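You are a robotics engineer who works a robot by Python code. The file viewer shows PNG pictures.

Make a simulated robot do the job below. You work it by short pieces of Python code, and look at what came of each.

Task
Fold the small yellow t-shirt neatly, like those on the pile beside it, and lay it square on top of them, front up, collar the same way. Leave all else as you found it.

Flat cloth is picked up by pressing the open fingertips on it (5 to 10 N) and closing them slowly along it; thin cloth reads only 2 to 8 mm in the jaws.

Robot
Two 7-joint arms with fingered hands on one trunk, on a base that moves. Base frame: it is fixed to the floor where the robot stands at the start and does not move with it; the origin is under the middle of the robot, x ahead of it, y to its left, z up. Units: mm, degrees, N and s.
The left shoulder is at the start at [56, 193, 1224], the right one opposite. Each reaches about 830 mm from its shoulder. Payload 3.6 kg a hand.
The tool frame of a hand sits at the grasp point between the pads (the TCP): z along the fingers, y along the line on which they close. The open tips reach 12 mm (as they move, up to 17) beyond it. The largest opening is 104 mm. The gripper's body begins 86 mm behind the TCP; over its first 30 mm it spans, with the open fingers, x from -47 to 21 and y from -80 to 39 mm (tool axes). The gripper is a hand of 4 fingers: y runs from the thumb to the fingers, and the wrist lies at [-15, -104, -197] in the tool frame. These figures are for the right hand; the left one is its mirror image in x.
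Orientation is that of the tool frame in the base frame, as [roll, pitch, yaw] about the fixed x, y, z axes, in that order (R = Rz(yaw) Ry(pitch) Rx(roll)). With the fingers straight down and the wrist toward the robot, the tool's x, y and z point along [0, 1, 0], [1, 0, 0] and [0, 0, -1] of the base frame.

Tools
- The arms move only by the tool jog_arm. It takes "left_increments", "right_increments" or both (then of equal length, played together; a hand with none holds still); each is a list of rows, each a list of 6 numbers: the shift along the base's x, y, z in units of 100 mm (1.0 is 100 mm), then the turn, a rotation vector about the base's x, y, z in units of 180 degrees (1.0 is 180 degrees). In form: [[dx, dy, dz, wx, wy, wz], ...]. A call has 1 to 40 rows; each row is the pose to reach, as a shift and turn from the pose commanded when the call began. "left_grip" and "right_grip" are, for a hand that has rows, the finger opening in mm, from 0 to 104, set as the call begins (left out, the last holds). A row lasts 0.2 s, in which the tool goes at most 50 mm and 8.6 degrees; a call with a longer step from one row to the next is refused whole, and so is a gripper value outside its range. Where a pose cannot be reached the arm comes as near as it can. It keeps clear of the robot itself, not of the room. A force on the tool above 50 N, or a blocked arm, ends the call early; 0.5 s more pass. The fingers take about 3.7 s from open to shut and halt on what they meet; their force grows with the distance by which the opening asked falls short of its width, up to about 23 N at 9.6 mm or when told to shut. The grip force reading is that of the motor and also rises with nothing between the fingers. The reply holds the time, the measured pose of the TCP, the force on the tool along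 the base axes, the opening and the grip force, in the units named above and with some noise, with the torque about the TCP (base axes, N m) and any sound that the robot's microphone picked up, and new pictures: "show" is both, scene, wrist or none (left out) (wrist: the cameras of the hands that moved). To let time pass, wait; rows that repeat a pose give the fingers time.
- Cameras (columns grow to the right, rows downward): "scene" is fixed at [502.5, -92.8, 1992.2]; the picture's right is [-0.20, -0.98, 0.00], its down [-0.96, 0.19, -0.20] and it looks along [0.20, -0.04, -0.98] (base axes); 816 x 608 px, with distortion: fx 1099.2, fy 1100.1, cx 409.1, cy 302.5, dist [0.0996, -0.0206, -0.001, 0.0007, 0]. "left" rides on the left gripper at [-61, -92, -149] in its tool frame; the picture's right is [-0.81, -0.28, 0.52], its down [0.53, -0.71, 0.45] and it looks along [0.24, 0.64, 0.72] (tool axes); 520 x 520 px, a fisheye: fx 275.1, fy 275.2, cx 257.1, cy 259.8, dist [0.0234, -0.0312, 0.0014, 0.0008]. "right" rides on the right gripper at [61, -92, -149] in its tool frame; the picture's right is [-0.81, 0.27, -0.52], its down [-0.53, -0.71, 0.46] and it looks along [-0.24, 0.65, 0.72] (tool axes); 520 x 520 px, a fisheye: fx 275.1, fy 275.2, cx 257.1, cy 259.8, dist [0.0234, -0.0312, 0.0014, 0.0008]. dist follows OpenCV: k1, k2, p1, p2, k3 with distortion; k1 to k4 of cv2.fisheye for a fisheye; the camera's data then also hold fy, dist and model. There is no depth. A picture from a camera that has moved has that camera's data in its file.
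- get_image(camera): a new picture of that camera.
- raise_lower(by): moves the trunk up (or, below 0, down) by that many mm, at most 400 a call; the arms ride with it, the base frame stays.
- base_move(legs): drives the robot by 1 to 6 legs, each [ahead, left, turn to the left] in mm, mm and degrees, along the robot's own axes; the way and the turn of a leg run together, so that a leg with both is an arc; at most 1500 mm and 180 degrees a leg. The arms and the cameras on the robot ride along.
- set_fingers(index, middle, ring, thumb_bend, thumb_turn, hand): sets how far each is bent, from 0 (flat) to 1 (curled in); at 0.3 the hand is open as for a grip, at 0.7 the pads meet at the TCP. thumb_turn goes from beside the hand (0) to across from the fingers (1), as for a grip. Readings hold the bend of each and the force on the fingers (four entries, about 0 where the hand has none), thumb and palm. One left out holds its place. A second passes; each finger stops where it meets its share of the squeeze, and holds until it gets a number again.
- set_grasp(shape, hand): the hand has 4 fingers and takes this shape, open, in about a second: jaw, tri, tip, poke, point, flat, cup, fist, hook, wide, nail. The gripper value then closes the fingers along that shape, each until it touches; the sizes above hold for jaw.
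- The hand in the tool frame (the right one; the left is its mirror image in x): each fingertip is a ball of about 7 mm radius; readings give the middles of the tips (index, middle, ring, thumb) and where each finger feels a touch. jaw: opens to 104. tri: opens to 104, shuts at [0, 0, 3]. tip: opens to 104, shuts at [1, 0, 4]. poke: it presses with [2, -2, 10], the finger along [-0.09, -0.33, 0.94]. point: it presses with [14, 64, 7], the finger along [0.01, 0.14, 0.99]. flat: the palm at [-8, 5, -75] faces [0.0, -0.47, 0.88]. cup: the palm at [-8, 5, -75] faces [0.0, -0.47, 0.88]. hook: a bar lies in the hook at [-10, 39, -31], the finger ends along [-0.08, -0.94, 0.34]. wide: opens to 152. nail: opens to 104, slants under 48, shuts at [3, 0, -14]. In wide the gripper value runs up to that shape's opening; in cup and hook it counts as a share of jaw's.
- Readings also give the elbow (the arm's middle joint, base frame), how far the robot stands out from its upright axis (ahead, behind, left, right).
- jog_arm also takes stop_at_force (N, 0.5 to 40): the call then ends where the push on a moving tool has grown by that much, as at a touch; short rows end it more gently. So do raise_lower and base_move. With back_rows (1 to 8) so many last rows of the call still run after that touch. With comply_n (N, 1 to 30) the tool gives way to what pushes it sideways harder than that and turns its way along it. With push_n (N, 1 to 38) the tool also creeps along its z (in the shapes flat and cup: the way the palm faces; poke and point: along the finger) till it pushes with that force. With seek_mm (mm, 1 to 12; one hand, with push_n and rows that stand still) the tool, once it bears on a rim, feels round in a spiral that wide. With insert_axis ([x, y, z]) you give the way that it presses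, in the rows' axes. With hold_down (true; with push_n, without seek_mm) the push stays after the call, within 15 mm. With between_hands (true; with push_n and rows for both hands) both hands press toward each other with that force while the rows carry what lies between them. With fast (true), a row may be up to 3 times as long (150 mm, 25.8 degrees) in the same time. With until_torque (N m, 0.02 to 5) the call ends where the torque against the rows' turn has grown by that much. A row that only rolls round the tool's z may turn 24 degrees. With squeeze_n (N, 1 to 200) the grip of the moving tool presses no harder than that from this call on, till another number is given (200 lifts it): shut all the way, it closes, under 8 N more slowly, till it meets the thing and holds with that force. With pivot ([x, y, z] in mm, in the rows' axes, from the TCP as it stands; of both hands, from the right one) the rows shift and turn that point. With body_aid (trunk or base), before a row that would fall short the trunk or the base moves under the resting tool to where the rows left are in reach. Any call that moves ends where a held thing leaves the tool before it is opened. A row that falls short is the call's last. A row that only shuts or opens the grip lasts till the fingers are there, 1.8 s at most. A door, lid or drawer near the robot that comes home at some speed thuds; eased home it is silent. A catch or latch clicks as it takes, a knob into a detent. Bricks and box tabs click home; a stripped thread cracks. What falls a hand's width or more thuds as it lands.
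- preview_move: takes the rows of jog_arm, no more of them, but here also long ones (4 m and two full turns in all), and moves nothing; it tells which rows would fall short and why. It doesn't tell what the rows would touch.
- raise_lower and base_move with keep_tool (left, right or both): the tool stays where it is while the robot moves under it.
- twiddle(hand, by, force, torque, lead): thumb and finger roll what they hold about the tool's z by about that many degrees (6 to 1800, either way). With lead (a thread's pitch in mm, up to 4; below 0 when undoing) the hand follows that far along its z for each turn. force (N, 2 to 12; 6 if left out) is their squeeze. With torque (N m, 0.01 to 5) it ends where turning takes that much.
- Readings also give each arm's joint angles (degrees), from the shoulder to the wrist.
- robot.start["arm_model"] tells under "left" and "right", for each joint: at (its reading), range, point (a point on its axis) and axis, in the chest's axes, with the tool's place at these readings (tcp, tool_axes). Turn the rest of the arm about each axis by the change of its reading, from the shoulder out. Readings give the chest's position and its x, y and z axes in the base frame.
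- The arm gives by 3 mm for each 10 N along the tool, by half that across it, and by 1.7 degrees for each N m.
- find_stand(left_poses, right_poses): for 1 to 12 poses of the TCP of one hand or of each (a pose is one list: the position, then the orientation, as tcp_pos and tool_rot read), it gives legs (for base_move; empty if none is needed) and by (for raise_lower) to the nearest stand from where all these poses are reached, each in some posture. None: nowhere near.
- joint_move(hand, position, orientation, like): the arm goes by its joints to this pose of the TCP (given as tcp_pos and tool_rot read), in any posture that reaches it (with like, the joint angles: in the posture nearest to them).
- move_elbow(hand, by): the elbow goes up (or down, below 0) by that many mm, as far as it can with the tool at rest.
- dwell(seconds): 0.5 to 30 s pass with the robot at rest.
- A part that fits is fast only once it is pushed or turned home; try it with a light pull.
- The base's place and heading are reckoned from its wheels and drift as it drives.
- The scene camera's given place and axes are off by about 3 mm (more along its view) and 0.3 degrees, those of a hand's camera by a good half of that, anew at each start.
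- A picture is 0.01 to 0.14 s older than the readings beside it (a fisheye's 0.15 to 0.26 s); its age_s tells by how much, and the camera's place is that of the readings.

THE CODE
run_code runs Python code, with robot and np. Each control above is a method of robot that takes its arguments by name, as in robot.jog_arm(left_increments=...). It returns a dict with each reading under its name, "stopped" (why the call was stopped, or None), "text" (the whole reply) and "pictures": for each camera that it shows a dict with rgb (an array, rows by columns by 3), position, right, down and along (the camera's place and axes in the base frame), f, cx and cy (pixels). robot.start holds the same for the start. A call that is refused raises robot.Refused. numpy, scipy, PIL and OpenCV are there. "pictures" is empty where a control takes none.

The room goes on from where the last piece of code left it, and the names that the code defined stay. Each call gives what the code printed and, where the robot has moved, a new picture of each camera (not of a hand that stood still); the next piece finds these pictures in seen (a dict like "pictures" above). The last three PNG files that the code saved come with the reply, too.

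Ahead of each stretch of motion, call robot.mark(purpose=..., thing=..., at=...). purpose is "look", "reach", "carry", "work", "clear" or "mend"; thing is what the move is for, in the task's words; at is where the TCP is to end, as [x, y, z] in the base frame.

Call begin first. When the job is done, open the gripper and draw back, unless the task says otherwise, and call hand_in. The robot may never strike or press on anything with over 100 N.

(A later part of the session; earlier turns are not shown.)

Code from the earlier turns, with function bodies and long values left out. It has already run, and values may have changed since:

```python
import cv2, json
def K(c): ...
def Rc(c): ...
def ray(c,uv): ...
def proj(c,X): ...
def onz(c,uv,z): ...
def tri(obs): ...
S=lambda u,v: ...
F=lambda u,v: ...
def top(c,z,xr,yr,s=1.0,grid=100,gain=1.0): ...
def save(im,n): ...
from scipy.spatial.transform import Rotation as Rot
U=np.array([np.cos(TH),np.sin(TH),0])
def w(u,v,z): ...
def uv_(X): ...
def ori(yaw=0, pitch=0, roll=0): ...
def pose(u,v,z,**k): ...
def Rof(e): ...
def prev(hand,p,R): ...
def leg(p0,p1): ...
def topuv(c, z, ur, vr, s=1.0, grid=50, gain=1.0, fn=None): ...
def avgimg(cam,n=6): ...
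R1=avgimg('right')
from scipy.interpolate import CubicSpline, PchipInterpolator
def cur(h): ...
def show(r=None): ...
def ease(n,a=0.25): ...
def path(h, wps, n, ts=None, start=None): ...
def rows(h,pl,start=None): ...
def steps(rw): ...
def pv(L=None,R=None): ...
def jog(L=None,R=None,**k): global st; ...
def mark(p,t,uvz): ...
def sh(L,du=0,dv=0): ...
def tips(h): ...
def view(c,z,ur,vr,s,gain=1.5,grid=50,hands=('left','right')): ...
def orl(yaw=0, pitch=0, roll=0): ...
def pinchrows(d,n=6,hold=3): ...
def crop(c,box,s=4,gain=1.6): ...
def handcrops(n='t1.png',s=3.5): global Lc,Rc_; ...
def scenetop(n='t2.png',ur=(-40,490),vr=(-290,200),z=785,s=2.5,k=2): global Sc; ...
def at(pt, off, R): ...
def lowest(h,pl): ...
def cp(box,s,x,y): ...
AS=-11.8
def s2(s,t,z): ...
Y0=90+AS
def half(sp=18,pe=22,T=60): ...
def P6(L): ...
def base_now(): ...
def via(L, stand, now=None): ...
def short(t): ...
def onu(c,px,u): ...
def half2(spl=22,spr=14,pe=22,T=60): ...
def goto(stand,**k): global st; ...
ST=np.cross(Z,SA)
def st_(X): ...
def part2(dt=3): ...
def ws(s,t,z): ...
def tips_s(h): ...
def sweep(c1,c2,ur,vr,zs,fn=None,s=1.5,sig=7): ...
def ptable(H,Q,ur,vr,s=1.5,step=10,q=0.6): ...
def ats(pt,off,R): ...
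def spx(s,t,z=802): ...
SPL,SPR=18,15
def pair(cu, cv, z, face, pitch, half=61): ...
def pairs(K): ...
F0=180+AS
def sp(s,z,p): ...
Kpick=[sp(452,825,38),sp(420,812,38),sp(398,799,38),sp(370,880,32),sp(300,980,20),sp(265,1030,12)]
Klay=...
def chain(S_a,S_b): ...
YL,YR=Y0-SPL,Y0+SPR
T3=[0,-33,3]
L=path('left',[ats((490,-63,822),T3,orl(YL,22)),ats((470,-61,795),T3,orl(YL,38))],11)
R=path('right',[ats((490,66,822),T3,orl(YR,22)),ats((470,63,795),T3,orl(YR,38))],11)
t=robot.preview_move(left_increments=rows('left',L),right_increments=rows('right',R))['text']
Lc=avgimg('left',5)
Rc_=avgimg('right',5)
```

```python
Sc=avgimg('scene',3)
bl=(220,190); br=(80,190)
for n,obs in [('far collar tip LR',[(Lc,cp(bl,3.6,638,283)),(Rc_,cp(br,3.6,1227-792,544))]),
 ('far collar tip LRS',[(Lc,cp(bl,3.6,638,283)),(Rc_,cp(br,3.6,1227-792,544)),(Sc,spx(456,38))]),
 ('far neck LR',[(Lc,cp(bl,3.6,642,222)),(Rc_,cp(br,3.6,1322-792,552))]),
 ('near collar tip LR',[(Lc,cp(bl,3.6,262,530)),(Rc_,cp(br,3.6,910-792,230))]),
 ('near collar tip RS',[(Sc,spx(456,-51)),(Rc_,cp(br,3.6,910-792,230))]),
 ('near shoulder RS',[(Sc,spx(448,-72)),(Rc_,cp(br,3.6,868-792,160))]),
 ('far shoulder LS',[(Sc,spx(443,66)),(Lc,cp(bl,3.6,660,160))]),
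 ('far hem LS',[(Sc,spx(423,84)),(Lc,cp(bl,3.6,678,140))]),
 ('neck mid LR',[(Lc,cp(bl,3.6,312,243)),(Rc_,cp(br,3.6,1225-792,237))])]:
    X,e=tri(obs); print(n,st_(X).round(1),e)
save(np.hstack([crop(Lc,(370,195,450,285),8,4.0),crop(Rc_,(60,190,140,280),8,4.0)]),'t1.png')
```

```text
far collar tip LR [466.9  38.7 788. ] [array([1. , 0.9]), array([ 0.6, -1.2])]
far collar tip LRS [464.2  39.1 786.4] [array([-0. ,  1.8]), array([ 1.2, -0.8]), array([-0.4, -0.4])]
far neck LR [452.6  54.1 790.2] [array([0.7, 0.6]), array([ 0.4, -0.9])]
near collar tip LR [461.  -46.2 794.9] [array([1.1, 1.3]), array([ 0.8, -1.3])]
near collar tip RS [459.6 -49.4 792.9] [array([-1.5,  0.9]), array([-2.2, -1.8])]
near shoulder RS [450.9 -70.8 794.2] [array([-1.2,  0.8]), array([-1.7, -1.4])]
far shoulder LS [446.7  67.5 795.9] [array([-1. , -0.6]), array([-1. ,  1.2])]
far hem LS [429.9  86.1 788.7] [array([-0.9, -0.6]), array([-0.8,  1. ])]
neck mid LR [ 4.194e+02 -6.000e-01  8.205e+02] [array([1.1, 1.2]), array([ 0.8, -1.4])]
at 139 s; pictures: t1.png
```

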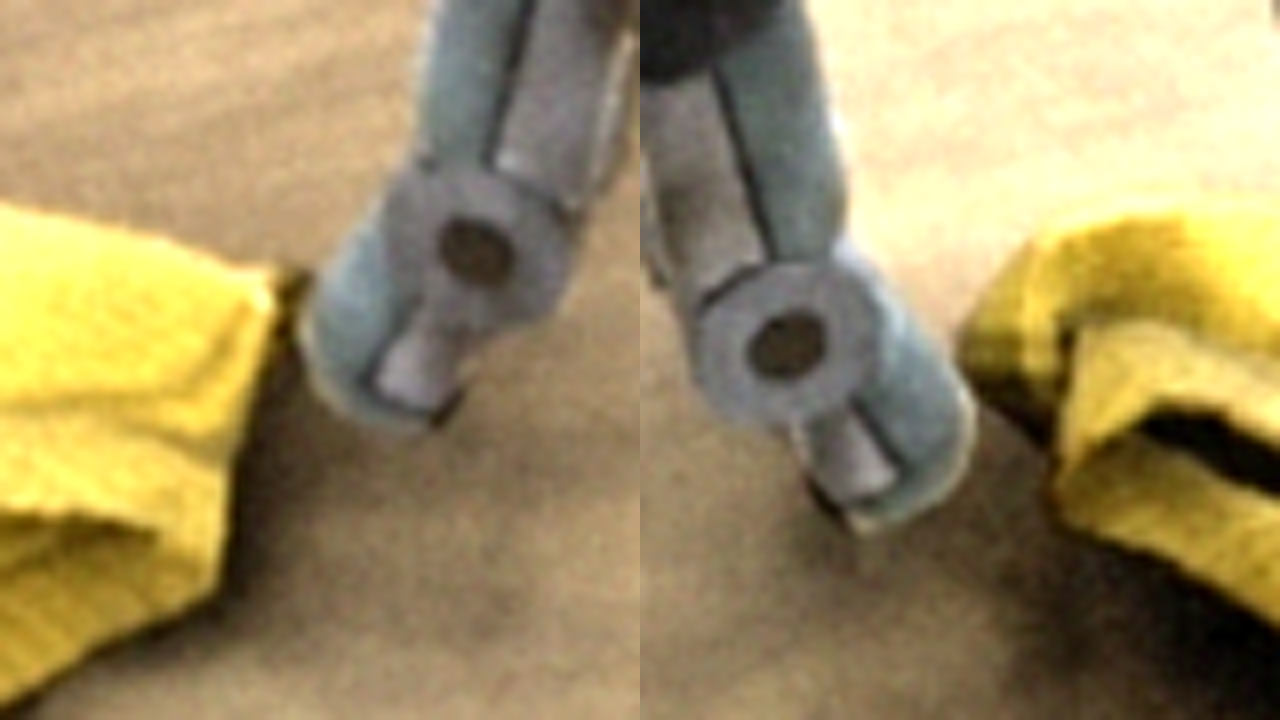

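```python
SPL,SPR,RO=13,11,6
def oL(face,p): return orl(face-90-SPL,p,-RO)
def oR(face,p): return orl(face-90+SPR,p,RO)
print('wrist left/right offset',(oL(90,0).apply([15,-104,-197])@(-U)).round(),(oR(90,0).apply([-15,-104,-197])@(-U)).round(),'cams',(oL(90,0).apply([-61,-92,-149])@(-U)).round(),(oR(90,0).apply([61,-92,-149])@(-U)).round())
def pair(cu,cv,z,face,pitch,half=56):
    a=np.radians(face); l=np.array([-np.sin(a),np.cos(a)])
    return ((cu+half*l[0],cv+half*l[1],z),oL(face,pitch)),((cu-half*l[0],cv-half*l[1],z),oR(face,pitch))
def sp(s,z,p): q=s2(s,0,z); return (q[0],q[1],z,F0,p)
Kpick=[sp(430,850,20),sp(388,835,2),sp(388,800,2),sp(375,860,4),sp(320,950,8),sp(280,1010,8)]
Klay=[(815,-175,1010,1.5,8),(790,-175,955,1.5,10),(730,-176,920,1.5,12),(680,-177,870,1.5,8),(665,-177,828,1.5,2),(640,-178,828,1.5,2),(600,-178,900,1.5,5)]
for S_b in [(330,-500,45),(380,-500,45),(400,-520,50)]:
    print(S_b,short(pv(*chain(base_now(),S_b)))[:700])
```

```text
wrist left/right offset 58.0 -55.0 cams -23.0 27.0
(330, -500, 45) every row is in reach
(380, -500, 45) every row is in reach
(400, -520, 50) every row is in reach
at 139 s; pictures: scene
```

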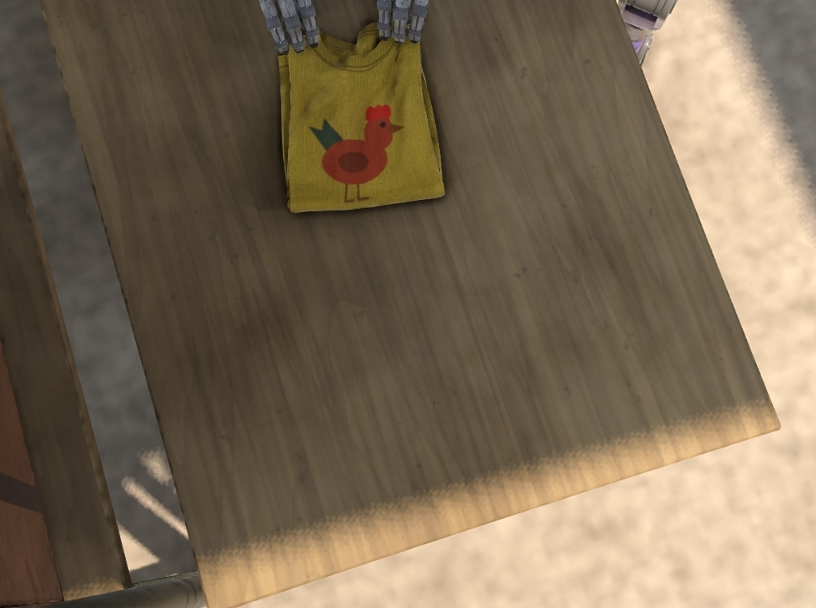

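```python
L=path('left',[(s2(432,-57,842),oL(F0,22)),(s2(398,-58,842),oL(F0,5)),(s2(387,-58,826),oL(F0,2))],11)
R=path('right',[(s2(432,56,842),oR(F0,22)),(s2(398,57,842),oR(F0,5)),(s2(387,57,826),oR(F0,2))],11)
print(steps(rows('left',L)),steps(rows('right',R)),lowest('left',L[2:]),lowest('right',R[2:]))
t=robot.preview_move(left_increments=rows('left',L),right_increments=rows('right',R))['text']; print(t[:50]); assert t.startswith('every')
jog(L,R,left_grip=54,right_grip=54); print(tips_s('left').round(1),tips_s('right').round(1))
L=path('left',[(s2(387,-58,801),oL(F0,2))],6); R=path('right',[(s2(387,57,801),oR(F0,2))],6)
jog(L,R,stop_at_force=5); show()
z6=[[0]*6]*5
st=robot.jog_arm(left_increments=z6,right_increments=z6,push_n=8); show(); print(tips_s('left').round(1),tips_s('right').round(1))
Lc=avgimg('left',3); Rc_=avgimg('right',3)
save(np.hstack([crop(Lc,(220,170,470,420),3.1,2.4),crop(Rc_,(50,170,300,420),3.1,2.4)]),'t1.png')
```

```text
(np.float64(11.1), np.float64(4.6)) (np.float64(11.1), np.float64(4.6)) [824.3 821.9 824.7 817. ] [823.5 822.3 824.3 817.8]
every row is in reach
left fingertips at the last 
[[355.7 -44.3 823.9]
 [351.9 -60.6 822.2]
 [349.1 -76.5 825.2]
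 [421.3 -66.2 821.4]] [[354.5  44.8 823.9]
 [351.1  61.4 821.6]
 [346.5  78.2 823.5]
 [421.2  63.7 820.7]]
t 143.7 stopped None
left uvz [406.1 -53.2 801.7] F [-0.7, 0.1, 2.2] w 53.1 gf 0.0 ff [0.0, 0.1, 0.0, 0.0, 0.0, 0.0] 
   tips [[-6.0, 34.0, 4.1], [10.8, 33.9, 4.1], [26.6, 33.2, -0.5], [0.4, -34.9, 3.4]] 
   q [64.7, 0.7, -72.7, 79.9, 0.5, -88.4, 92.6] elb [ 382. -401.  998.]
right uvz [429.4  59.  801.3] F [0.6, -0.2, 1.9] w 53.1 gf 0.0 ff [0.1, 0.0, 0.1, 0.1, 0.0, 0.1] 
   tips [[5.5, 33.9, 3.9], [-11.5, 33.9, 4.4], [-28.6, 35.3, 0.7], [-0.2, -35.3, 3.7]] 
   q [64.0, 37.2, -47.7, 69.7, 78.8, -52.4, -33.5] elb [ 786.  -52. 1041.]
  > left joints allow a turn about the tool's z of: [90.0, -60.0]
  > right joints allow a turn about the tool's z of: [60.0, -40.0]
  > stops so far: 1
t 145.2 stopped None
left uvz [406.  -53.  800.1] F [-0.6, -0.7, 6.7] w 53.8 gf 0.0 ff [0.0, 0.0, 0.0, 0.1, 0.0, 0.0] 
   tips [[-6.0, 34.0, 4.1], [10.8, 33.9, 4.1], [26.6, 33.2, -0.5], [0.4, -34.9, 3.4]] 
   q [64.6, 0.6, -72.6, 79.5, 0.4, -87.9, 92.7] elb [ 382. -401.  997.]
right uvz [429.3  59.1 799.1] F [0.7, 0.1, 7.5] w 53.8 gf 0.1 ff [0.0, 0.1, 0.0, 0.0, 0.0, 0.0] 
   tips [[5.5, 33.9, 3.9], [-11.5, 33.9, 4.4], [-27.3, 34.2, 0.5], [-0.2, -35.3, 3.7]] 
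   q [63.9, 37.0, -47.7, 69.2, 78.7, -52.1, -33.8] elb [ 785.  -53. 1040.]
  > left joints allow a turn about the tool's z of: [90.0, -60.0]
  > right joints allow a turn about the tool's z of: [60.0, -40.0]
  > stops so far: 1
[[355.6 -43.4 798. ]
 [351.9 -59.7 796.2]
 [349.  -75.7 799. ]
 [421.2 -65.4 795.3]] [[355.1  44.7 796.9]
 [351.8  61.3 794.6]
 [348.5  77.  796.9]
 [421.9  63.5 794.2]]
at 145 s; pictures: scene, right, left, t1.png
```

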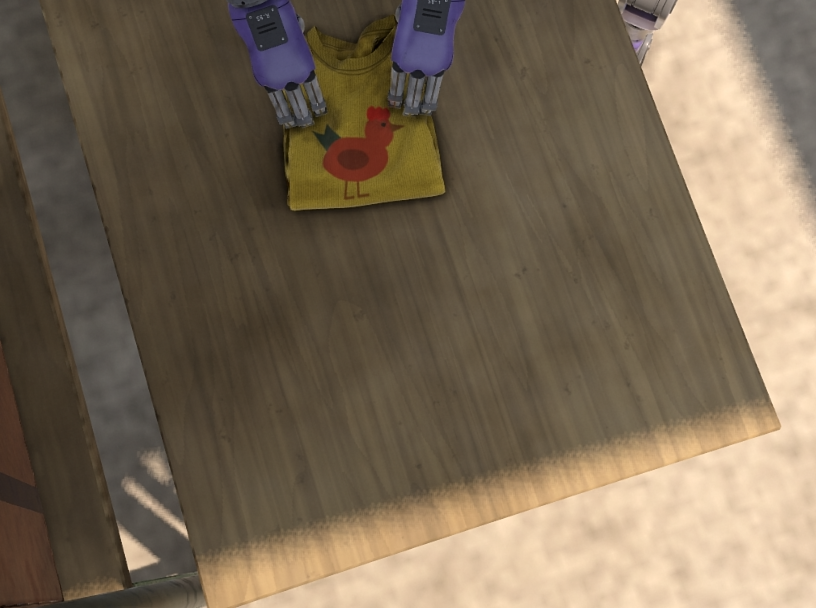

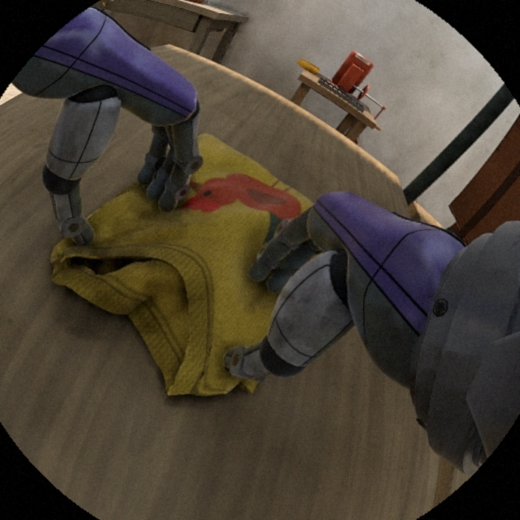

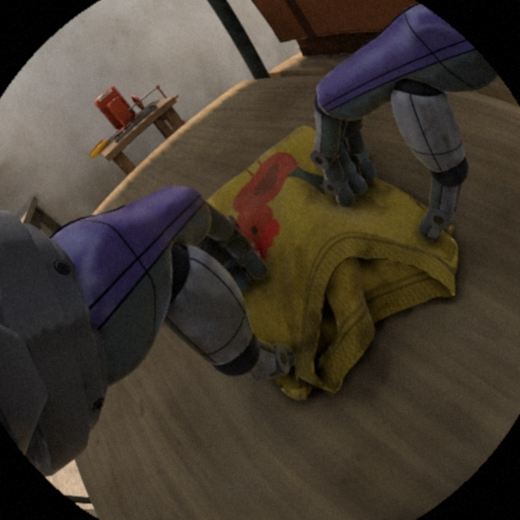

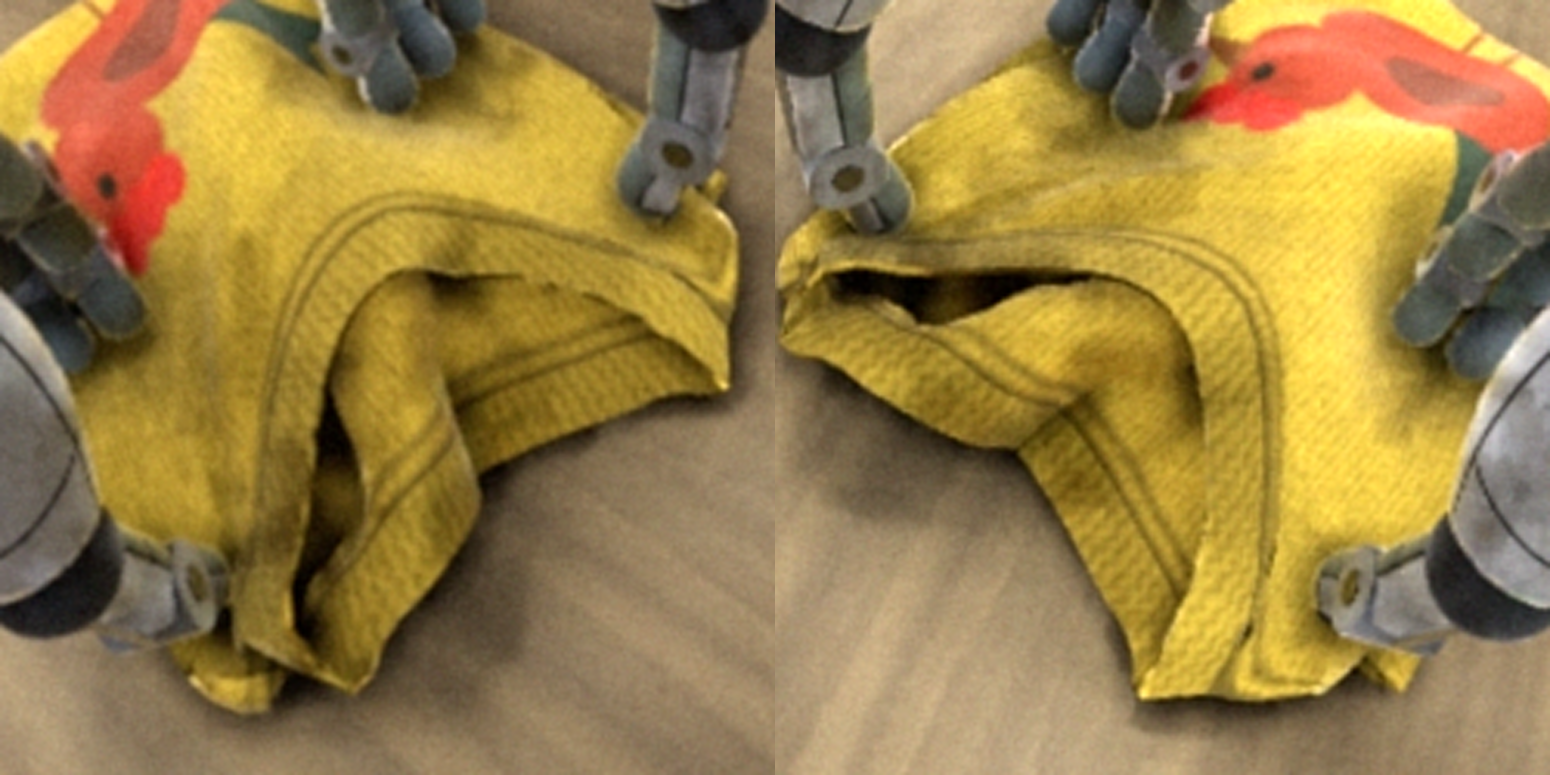

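```python
st=robot.jog_arm(left_increments=pinchrows(4*ST,8,3),right_increments=pinchrows(-4*ST,8,3),left_grip=0,right_grip=0,push_n=8); show()
print(st_(cur('left')[0]).round(1),st_(cur('right')[0]).round(1))
Lc=avgimg('left',2); Rc_=avgimg('right',2)
a=np.hstack([crop(Lc,(220,170,470,420),3.1,2.4),crop(Rc_,(50,170,300,420),3.1,2.4)]); save(a,'t1.png')
mark('carry','folded yellow t-shirt',(668,-120,828))
L=path('left',[(s2(386,-54,830),oL(F0,4)),(s2(372,-54,872),oL(F0,8))],7); R=path('right',[(s2(386,53,830),oR(F0,4)),(s2(372,53,872),oR(F0,8))],7)
jog(L,R); show()
Lc=avgimg('left',2); Rc_=avgimg('right',2)
save(np.hstack([crop(Lc,(220,170,470,420),3.1,2.4),crop(Rc_,(50,170,300,420),3.1,2.4)]),'t2.png')
```

```text
t 150.0 stopped None
left uvz [407.2 -48.8 799.4] F [-0.7, -2.1, 7.5] w 0.0 gf 22.6 ff [0.0, 0.0, 0.0, 0.1, 0.1, 0.0] 
   tips [[-5.1, 5.0, 4.9], [11.1, 8.1, 3.1], [27.9, 0.5, 0.1], [1.1, -12.4, 2.8]] 
   q [64.8, -0.2, -72.4, 78.2, 0.5, -87.3, 92.5] elb [ 385. -397.  998.]
right uvz [427.6  56.3 800.1] F [0.1, 1.6, 8.1] w 0.0 gf 23.4 ff [0.0, 0.0, 0.0, 0.0, 0.0, 0.1] 
   tips [[7.1, 3.0, 4.5], [-11.5, 4.1, 4.0], [-27.0, -0.3, 0.9], [1.9, -16.4, 3.1]] 
   q [63.7, 37.0, -47.7, 70.0, 78.2, -51.9, -33.1] elb [ 785.  -53. 1039.]
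  > left joints allow a turn about the tool's z of: [90.0, -50.0]
  > right joints allow a turn about the tool's z of: [60.0, -40.0]
  > stops so far: 1
[387.8 -53.1 799.4] [386.2  53.9 800.1]
t 152.2 stopped None
left uvz [391.2 -46.1 868.6] F [-0.2, 0.0, -0.7] w 0.0 gf 22.9 ff [0.0, 0.1, 0.1, 0.0, 0.0, 0.0] 
   tips [[-5.7, 6.3, 5.5], [10.1, 8.9, 3.6], [27.9, 0.5, 0.1], [-1.2, -11.0, 2.0]] 
   q [69.4, 1.4, -71.9, 87.2, -0.7, -96.7, 90.0] elb [ 366. -390. 1016.]
right uvz [414.1  57.4 868.4] F [0.6, -0.5, -0.7] w 0.0 gf 22.8 ff [0.0, 0.0, 0.1, 0.0, 0.1, 0.0] 
   tips [[7.1, 3.0, 4.5], [-11.7, 3.1, 4.2], [-27.0, -0.3, 0.9], [1.9, -15.3, 2.9]] 
   q [64.8, 40.7, -44.0, 79.1, 79.9, -53.5, -28.6] elb [ 801.  -44. 1053.]
  > left joints allow a turn about the tool's z of: [170.0, -70.0]
  > right joints allow a turn about the tool's z of: [60.0, -60.0]
  > stops so far: 1
at 152 s; pictures: scene, right, left, t1.png, t2.png
```

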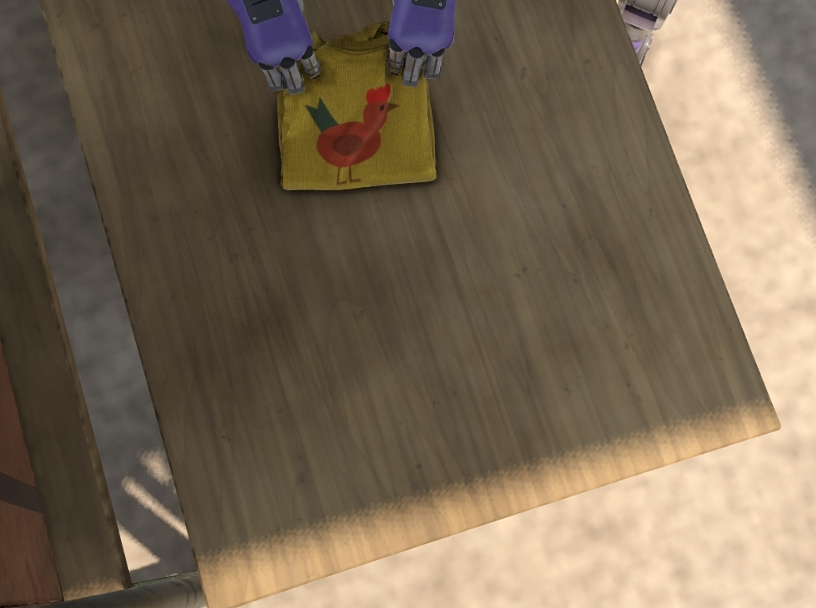

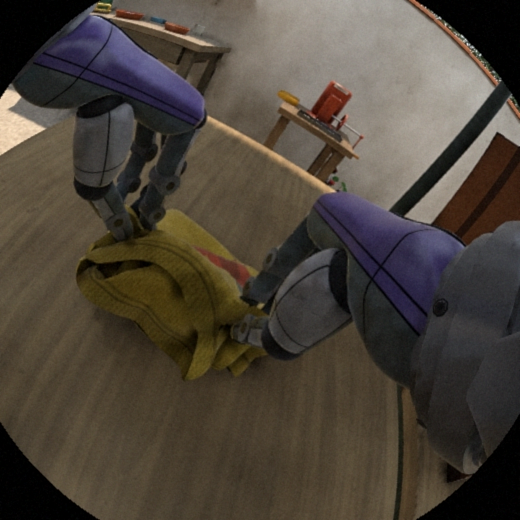

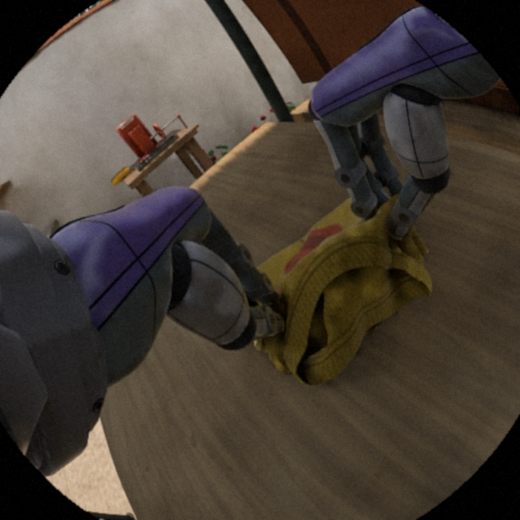

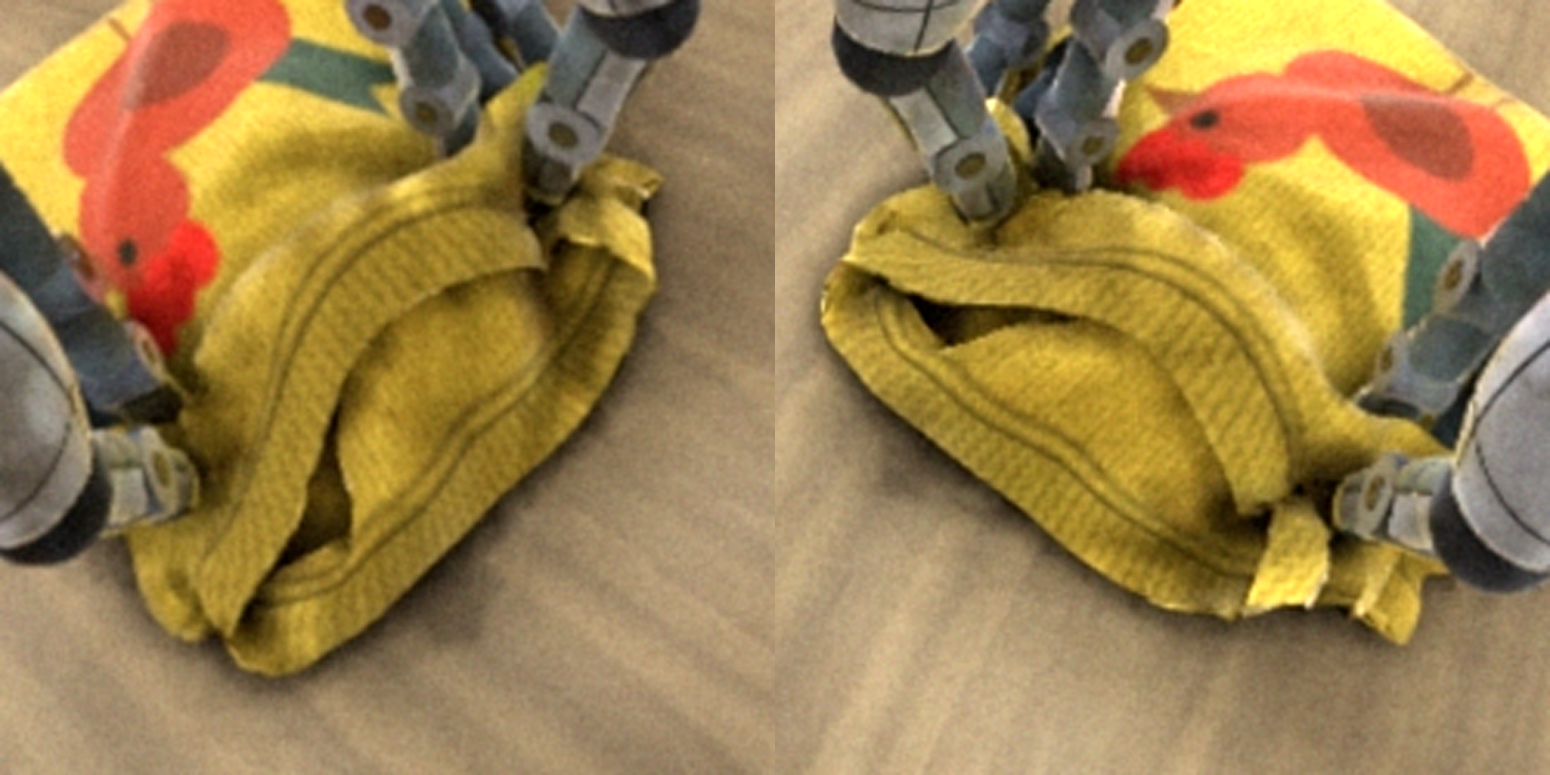

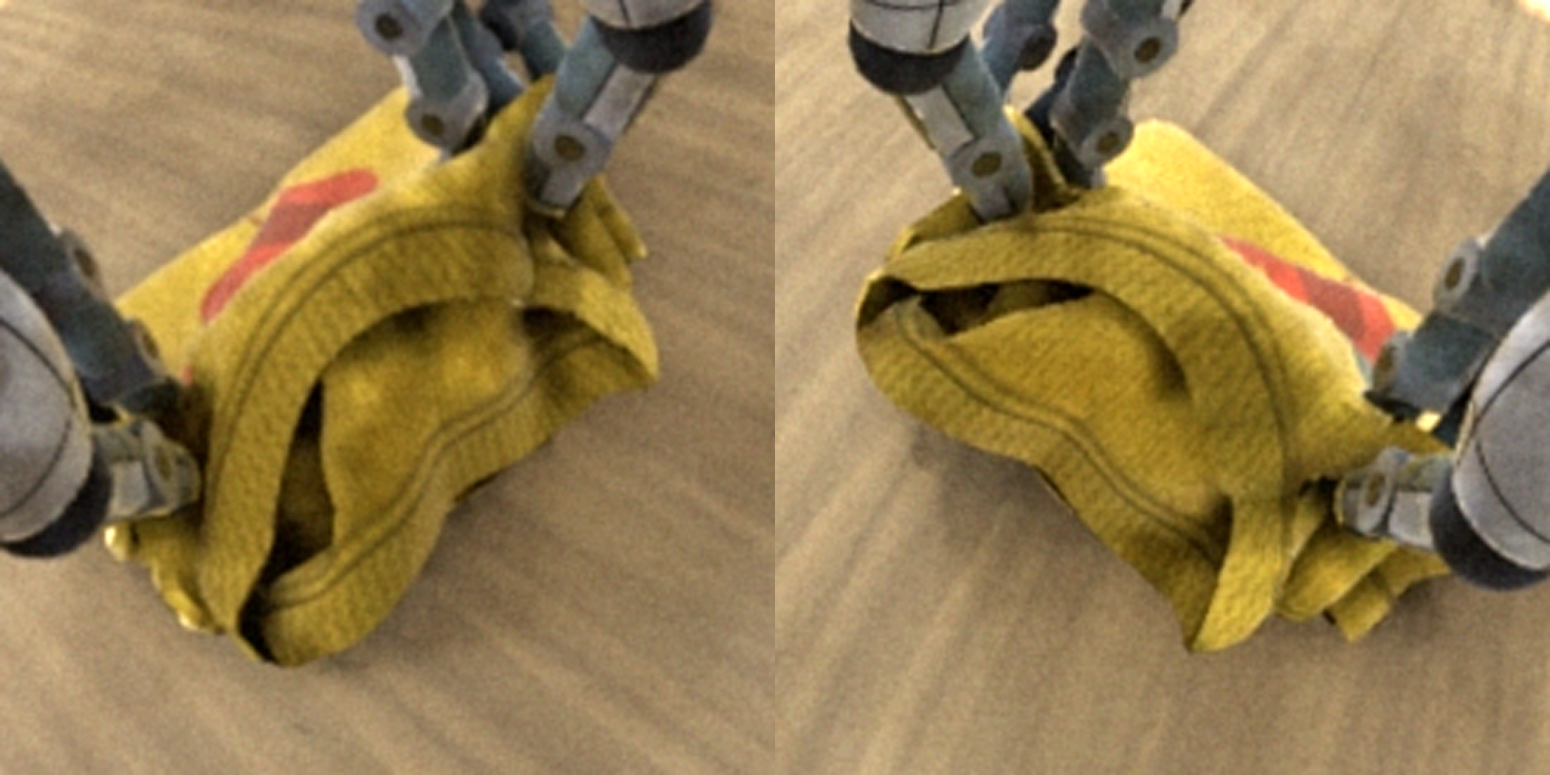

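```python
Lc=avgimg('left',4); Rc_=avgimg('right',4)
bl=(220,170); br=(50,170)
for n,obs in [('far hem corner',[(Lc,cp(bl,3.1,642,255)),(Rc_,cp(br,3.1,1350-775,638))]),('far tip',[(Lc,cp(bl,3.1,655,382)),(Rc_,cp(br,3.1,1192-775,650))])]:
    X,e=tri(obs); print(n,st_(X).round(1),e)
ims=[]
for c,box in ((Lc,(220,170,470,440)),(Rc_,(50,170,300,440))):
    im=crop(c,box,3.1,2.4)
    for s0,col in ((405,(255,0,0)),(425,(0,0,255))):
        q=(proj(c,np.array([ws(s0,t,790) for t in np.linspace(-70,88,12)]))-box[:2]+.5)*3.1
        for p in q: cv2.circle(im,(int(p[0]),int(p[1])),3,col,-1)
    ims.append(im)
save(np.hstack(ims),'t2.png')
```

```text
far hem corner [402.3  69.3 835. ] [array([0.7, 0.9]), array([ 0.8, -1. ])]
far tip [430.3  40.6 843.9] [array([0.2, 0.4]), array([ 0.3, -0.2])]
at 153 s; pictures: t2.png
```

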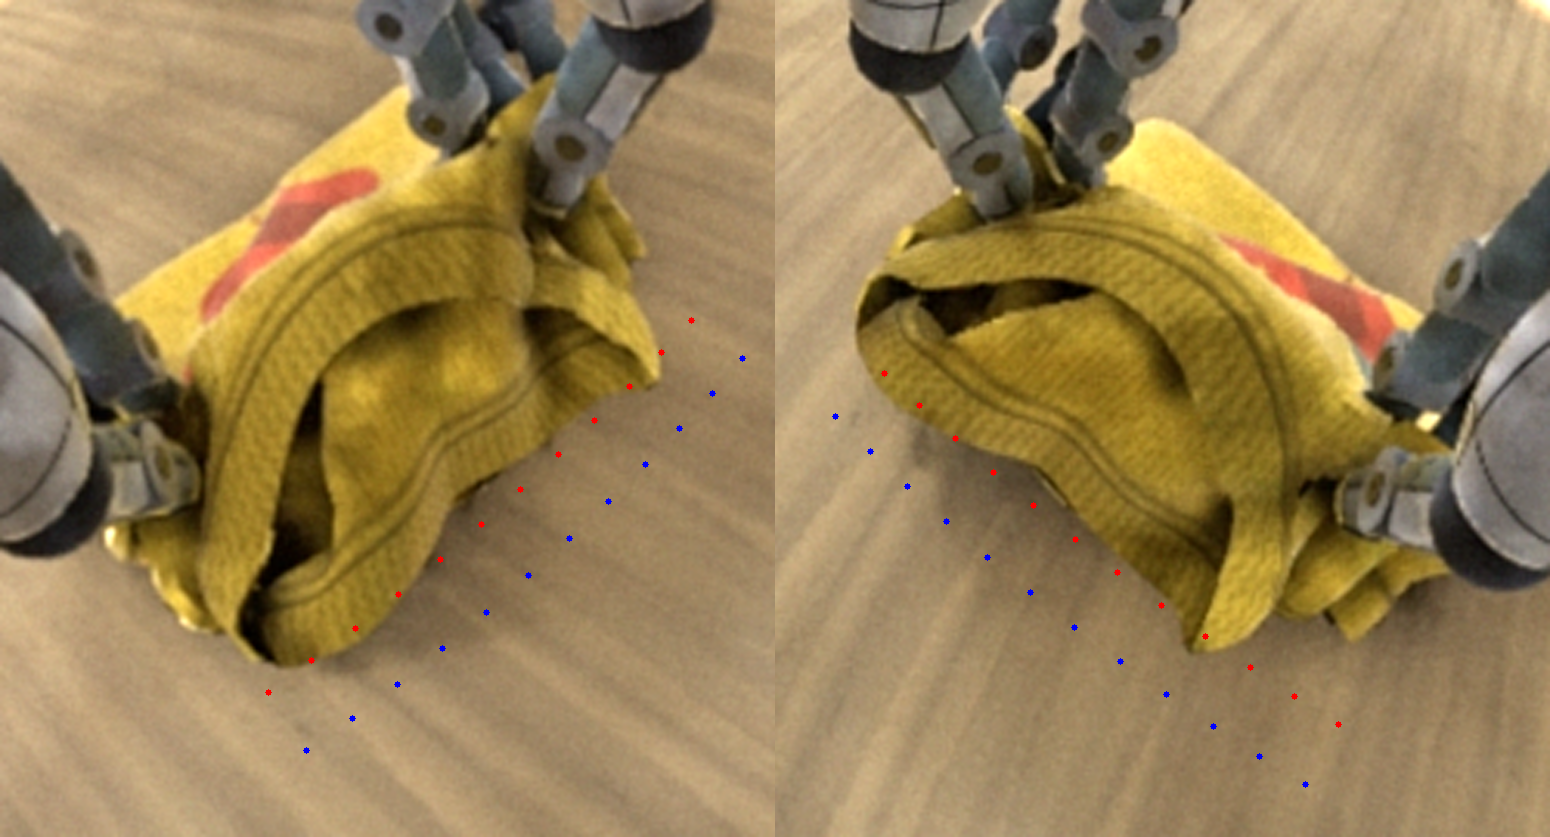

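```python
def pairpath(keys,n,half=53.5,ts=None):
    # keys: (cu,cv,z,face,pitch); first key is the present one; the pair moves as one body
    Kk=np.array(keys,float)
    if ts is None:
        d=np.linalg.norm(np.diff(Kk[:,:3],axis=0),axis=1)+np.abs(np.diff(Kk[:,3]))*2+1e-3; ts=np.r_[0,np.cumsum(d)]/d.sum()
    X=[pair(*k,half=half) for k in PchipInterpolator(ts,Kk)(ease(n))]
    return [(w(*x[0][0]),x[0][1]) for x in X],[(w(*x[1][0]),x[1][1]) for x in X]
def pairnow(pitch):
    a,b=uv_(cur('left')[0]),uv_(cur('right')[0]); c=(a+b)/2; d=a-b
    return (c[0],c[1],c[2],np.degrees(np.arctan2(d[1],d[0]))%360-90,pitch)
SB=(380,-500,45); b=base_now()
(pB,_),=via([((812,-174,985),Rot.identity())],SB); fB=1.0-SB[2]+b[2]
k0=pairnow(8); print(np.round(k0,1),np.round(pB),fB)
q=s2(335,0,935); q2=s2(320,0,980)
L,R=pairpath([k0,(q[0],q[1],935,F0,8),(q2[0],q2[1]-8,980,F0-15,8),(pB[0],pB[1],985,fB,8)],24)
print(steps(rows('left',L)),steps(rows('right',R)))
t=robot.preview_move(left_increments=rows('left',L),right_increments=rows('right',R))['text']; print(t[:300]); assert t.startswith('every')
jog(L,R); show()
Sc=avgimg('scene',1)
Klay=[(812,-174,985,1,8),(790,-175,945,1,10),(735,-176,925,1,12),(690,-177,875,1,8),(673,-177,826,1,2),(645,-178,826,1,2),(600,-178,900,1,5)]
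C,D=pairs(Klay); print(short(pv(via(C,SB),via(D,SB))))
```

```text
[402.7   5.6 868.5 167.5   8. ] [377. -39. 985.] 89.70000000000002
(np.float64(15.4), np.float64(6.6)) (np.float64(15.5), np.float64(6.6))
every row is in reach
left fingertips at the last pose, as now bent (base frame): [[935.0, -178.0, 981.0], [919.0, -174.0, 981.0], [900.0, -180.0, 982.0], [927.0, -195.0, 980.0]]
right fingertips at the last pose, as now bent (base frame): [[1026.0, -172.0, 981.0], [1044.0, -167.0, 979.0], [1060.0, 
t 158.0 stopped None
left uvz [324.3 -39.1 985.2] F [-0.3, 0.0, -0.3] w 0.0 gf 22.4 ff [0.0, 0.0, 0.0, 0.1, 0.0, 0.0] 
   tips [[-5.7, 6.3, 5.5], [9.5, 4.7, 2.7], [27.9, 0.5, 0.1], [-5.5, -11.5, 2.4]] 
   q [84.7, 21.5, -56.9, 82.5, 72.2, -62.2, -7.8] elb [ 259. -440. 1098.]
right uvz [431.4 -40.1 984.7] F [0.0, -0.1, -0.5] w 0.0 gf 23.4 ff [0.0, 0.0, 0.1, 0.0, 0.1, 0.0] 
   tips [[7.0, 0.3, 3.3], [-8.8, 4.9, 5.3], [-27.4, 0.7, 0.2], [-3.4, -15.5, 2.4]] 
   q [75.5, 32.1, -61.1, 123.1, 16.6, -114.8, 92.3] elb [ 737.  -40. 1068.]
  > left joints allow a turn about the tool's z of: [60.0, -70.0]
  > right joints allow a turn about the tool's z of: [0.0, -270.0]
  > stops so far: 1
every row is in reach
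at 158 s; pictures: scene, right, left
```

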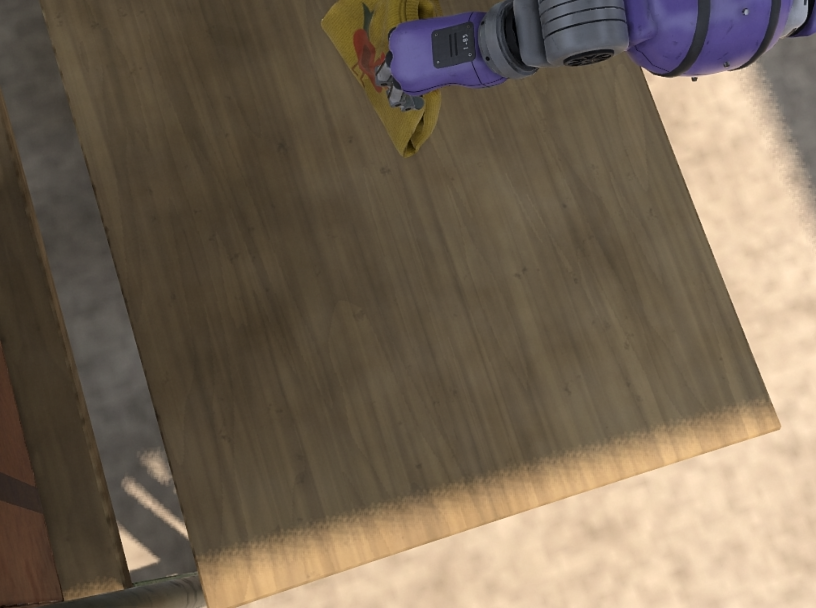

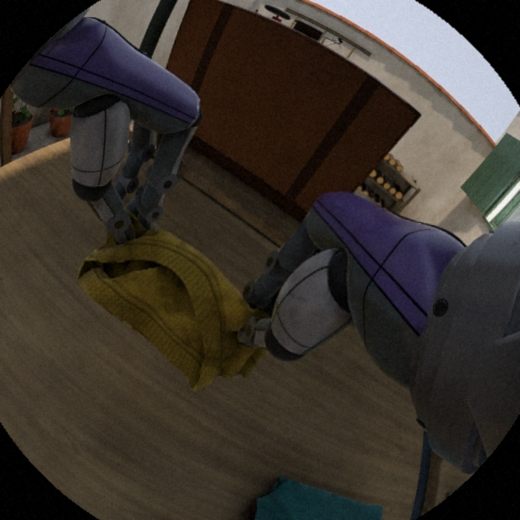

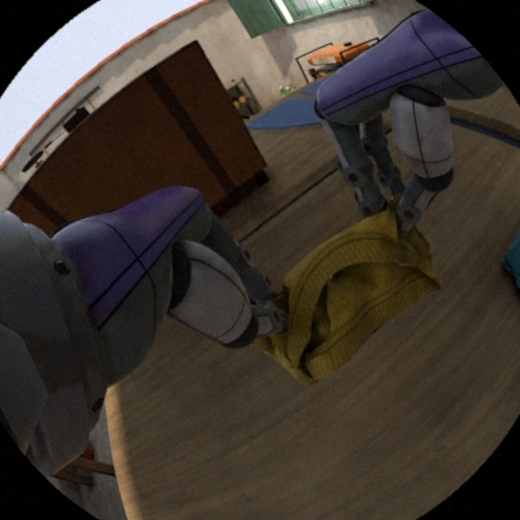

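```python
Shang=seen['scene']; hang_tcp=(uv_(cur('left')[0]),uv_(cur('right')[0]))
goto(SB); show(); print(np.round(pairnow(8),1))
Lc=avgimg('left',2); Rc_=avgimg('right',2)
save(np.hstack([topuv(c,808,(540,900),(-330,-20),2.2,gain=2.2) for c in (Lc,Rc_)]),'t1.png')
save(np.hstack([crop(Lc,(200,150,520,520),2.4,2.2),crop(Rc_,(0,150,320,520),2.4,2.2)]),'t2.png')
save(crop(Shang,(290,0,490,180),5,1.6),'t3.png')
```

```text
base [ 376.7 -507.1   45. ] None
t 163.5 stopped None
left uvz [ 807.9 -127.4  984.7] F [-0.3, -0.1, -0.8] w 0.0 gf 23.1 ff [0.1, 0.0, 0.0, 0.0, 0.0, 0.0] 
   tips [[-4.7, 6.1, 4.2], [9.8, 3.7, 1.9], [27.9, 0.5, 0.1], [-8.0, -9.1, 2.6]] 
   q [84.7, 21.5, -56.9, 82.5, 72.1, -62.2, -7.6] elb [ 406.  -73. 1098.]
right uvz [ 809.7 -234.4  984.3] F [-0.5, 0.5, -0.3] w 0.0 gf 23.0 ff [0.0, 0.0, 0.1, 0.0, 0.0, 0.0] 
   tips [[5.7, -1.9, 3.1], [-13.6, 5.3, 4.5], [-27.4, 0.7, 0.2], [-8.0, -13.3, 1.9]] 
   q [75.4, 31.9, -60.9, 122.9, 16.5, -115.1, 92.3] elb [ 818. -539. 1067.]
  > stops so far: 1
  > cut short: leg 1
[ 808.8 -180.9  984.5    1.     8. ]
at 164 s; pictures: scene, right, left, t1.png, t2.png, t3.png
```

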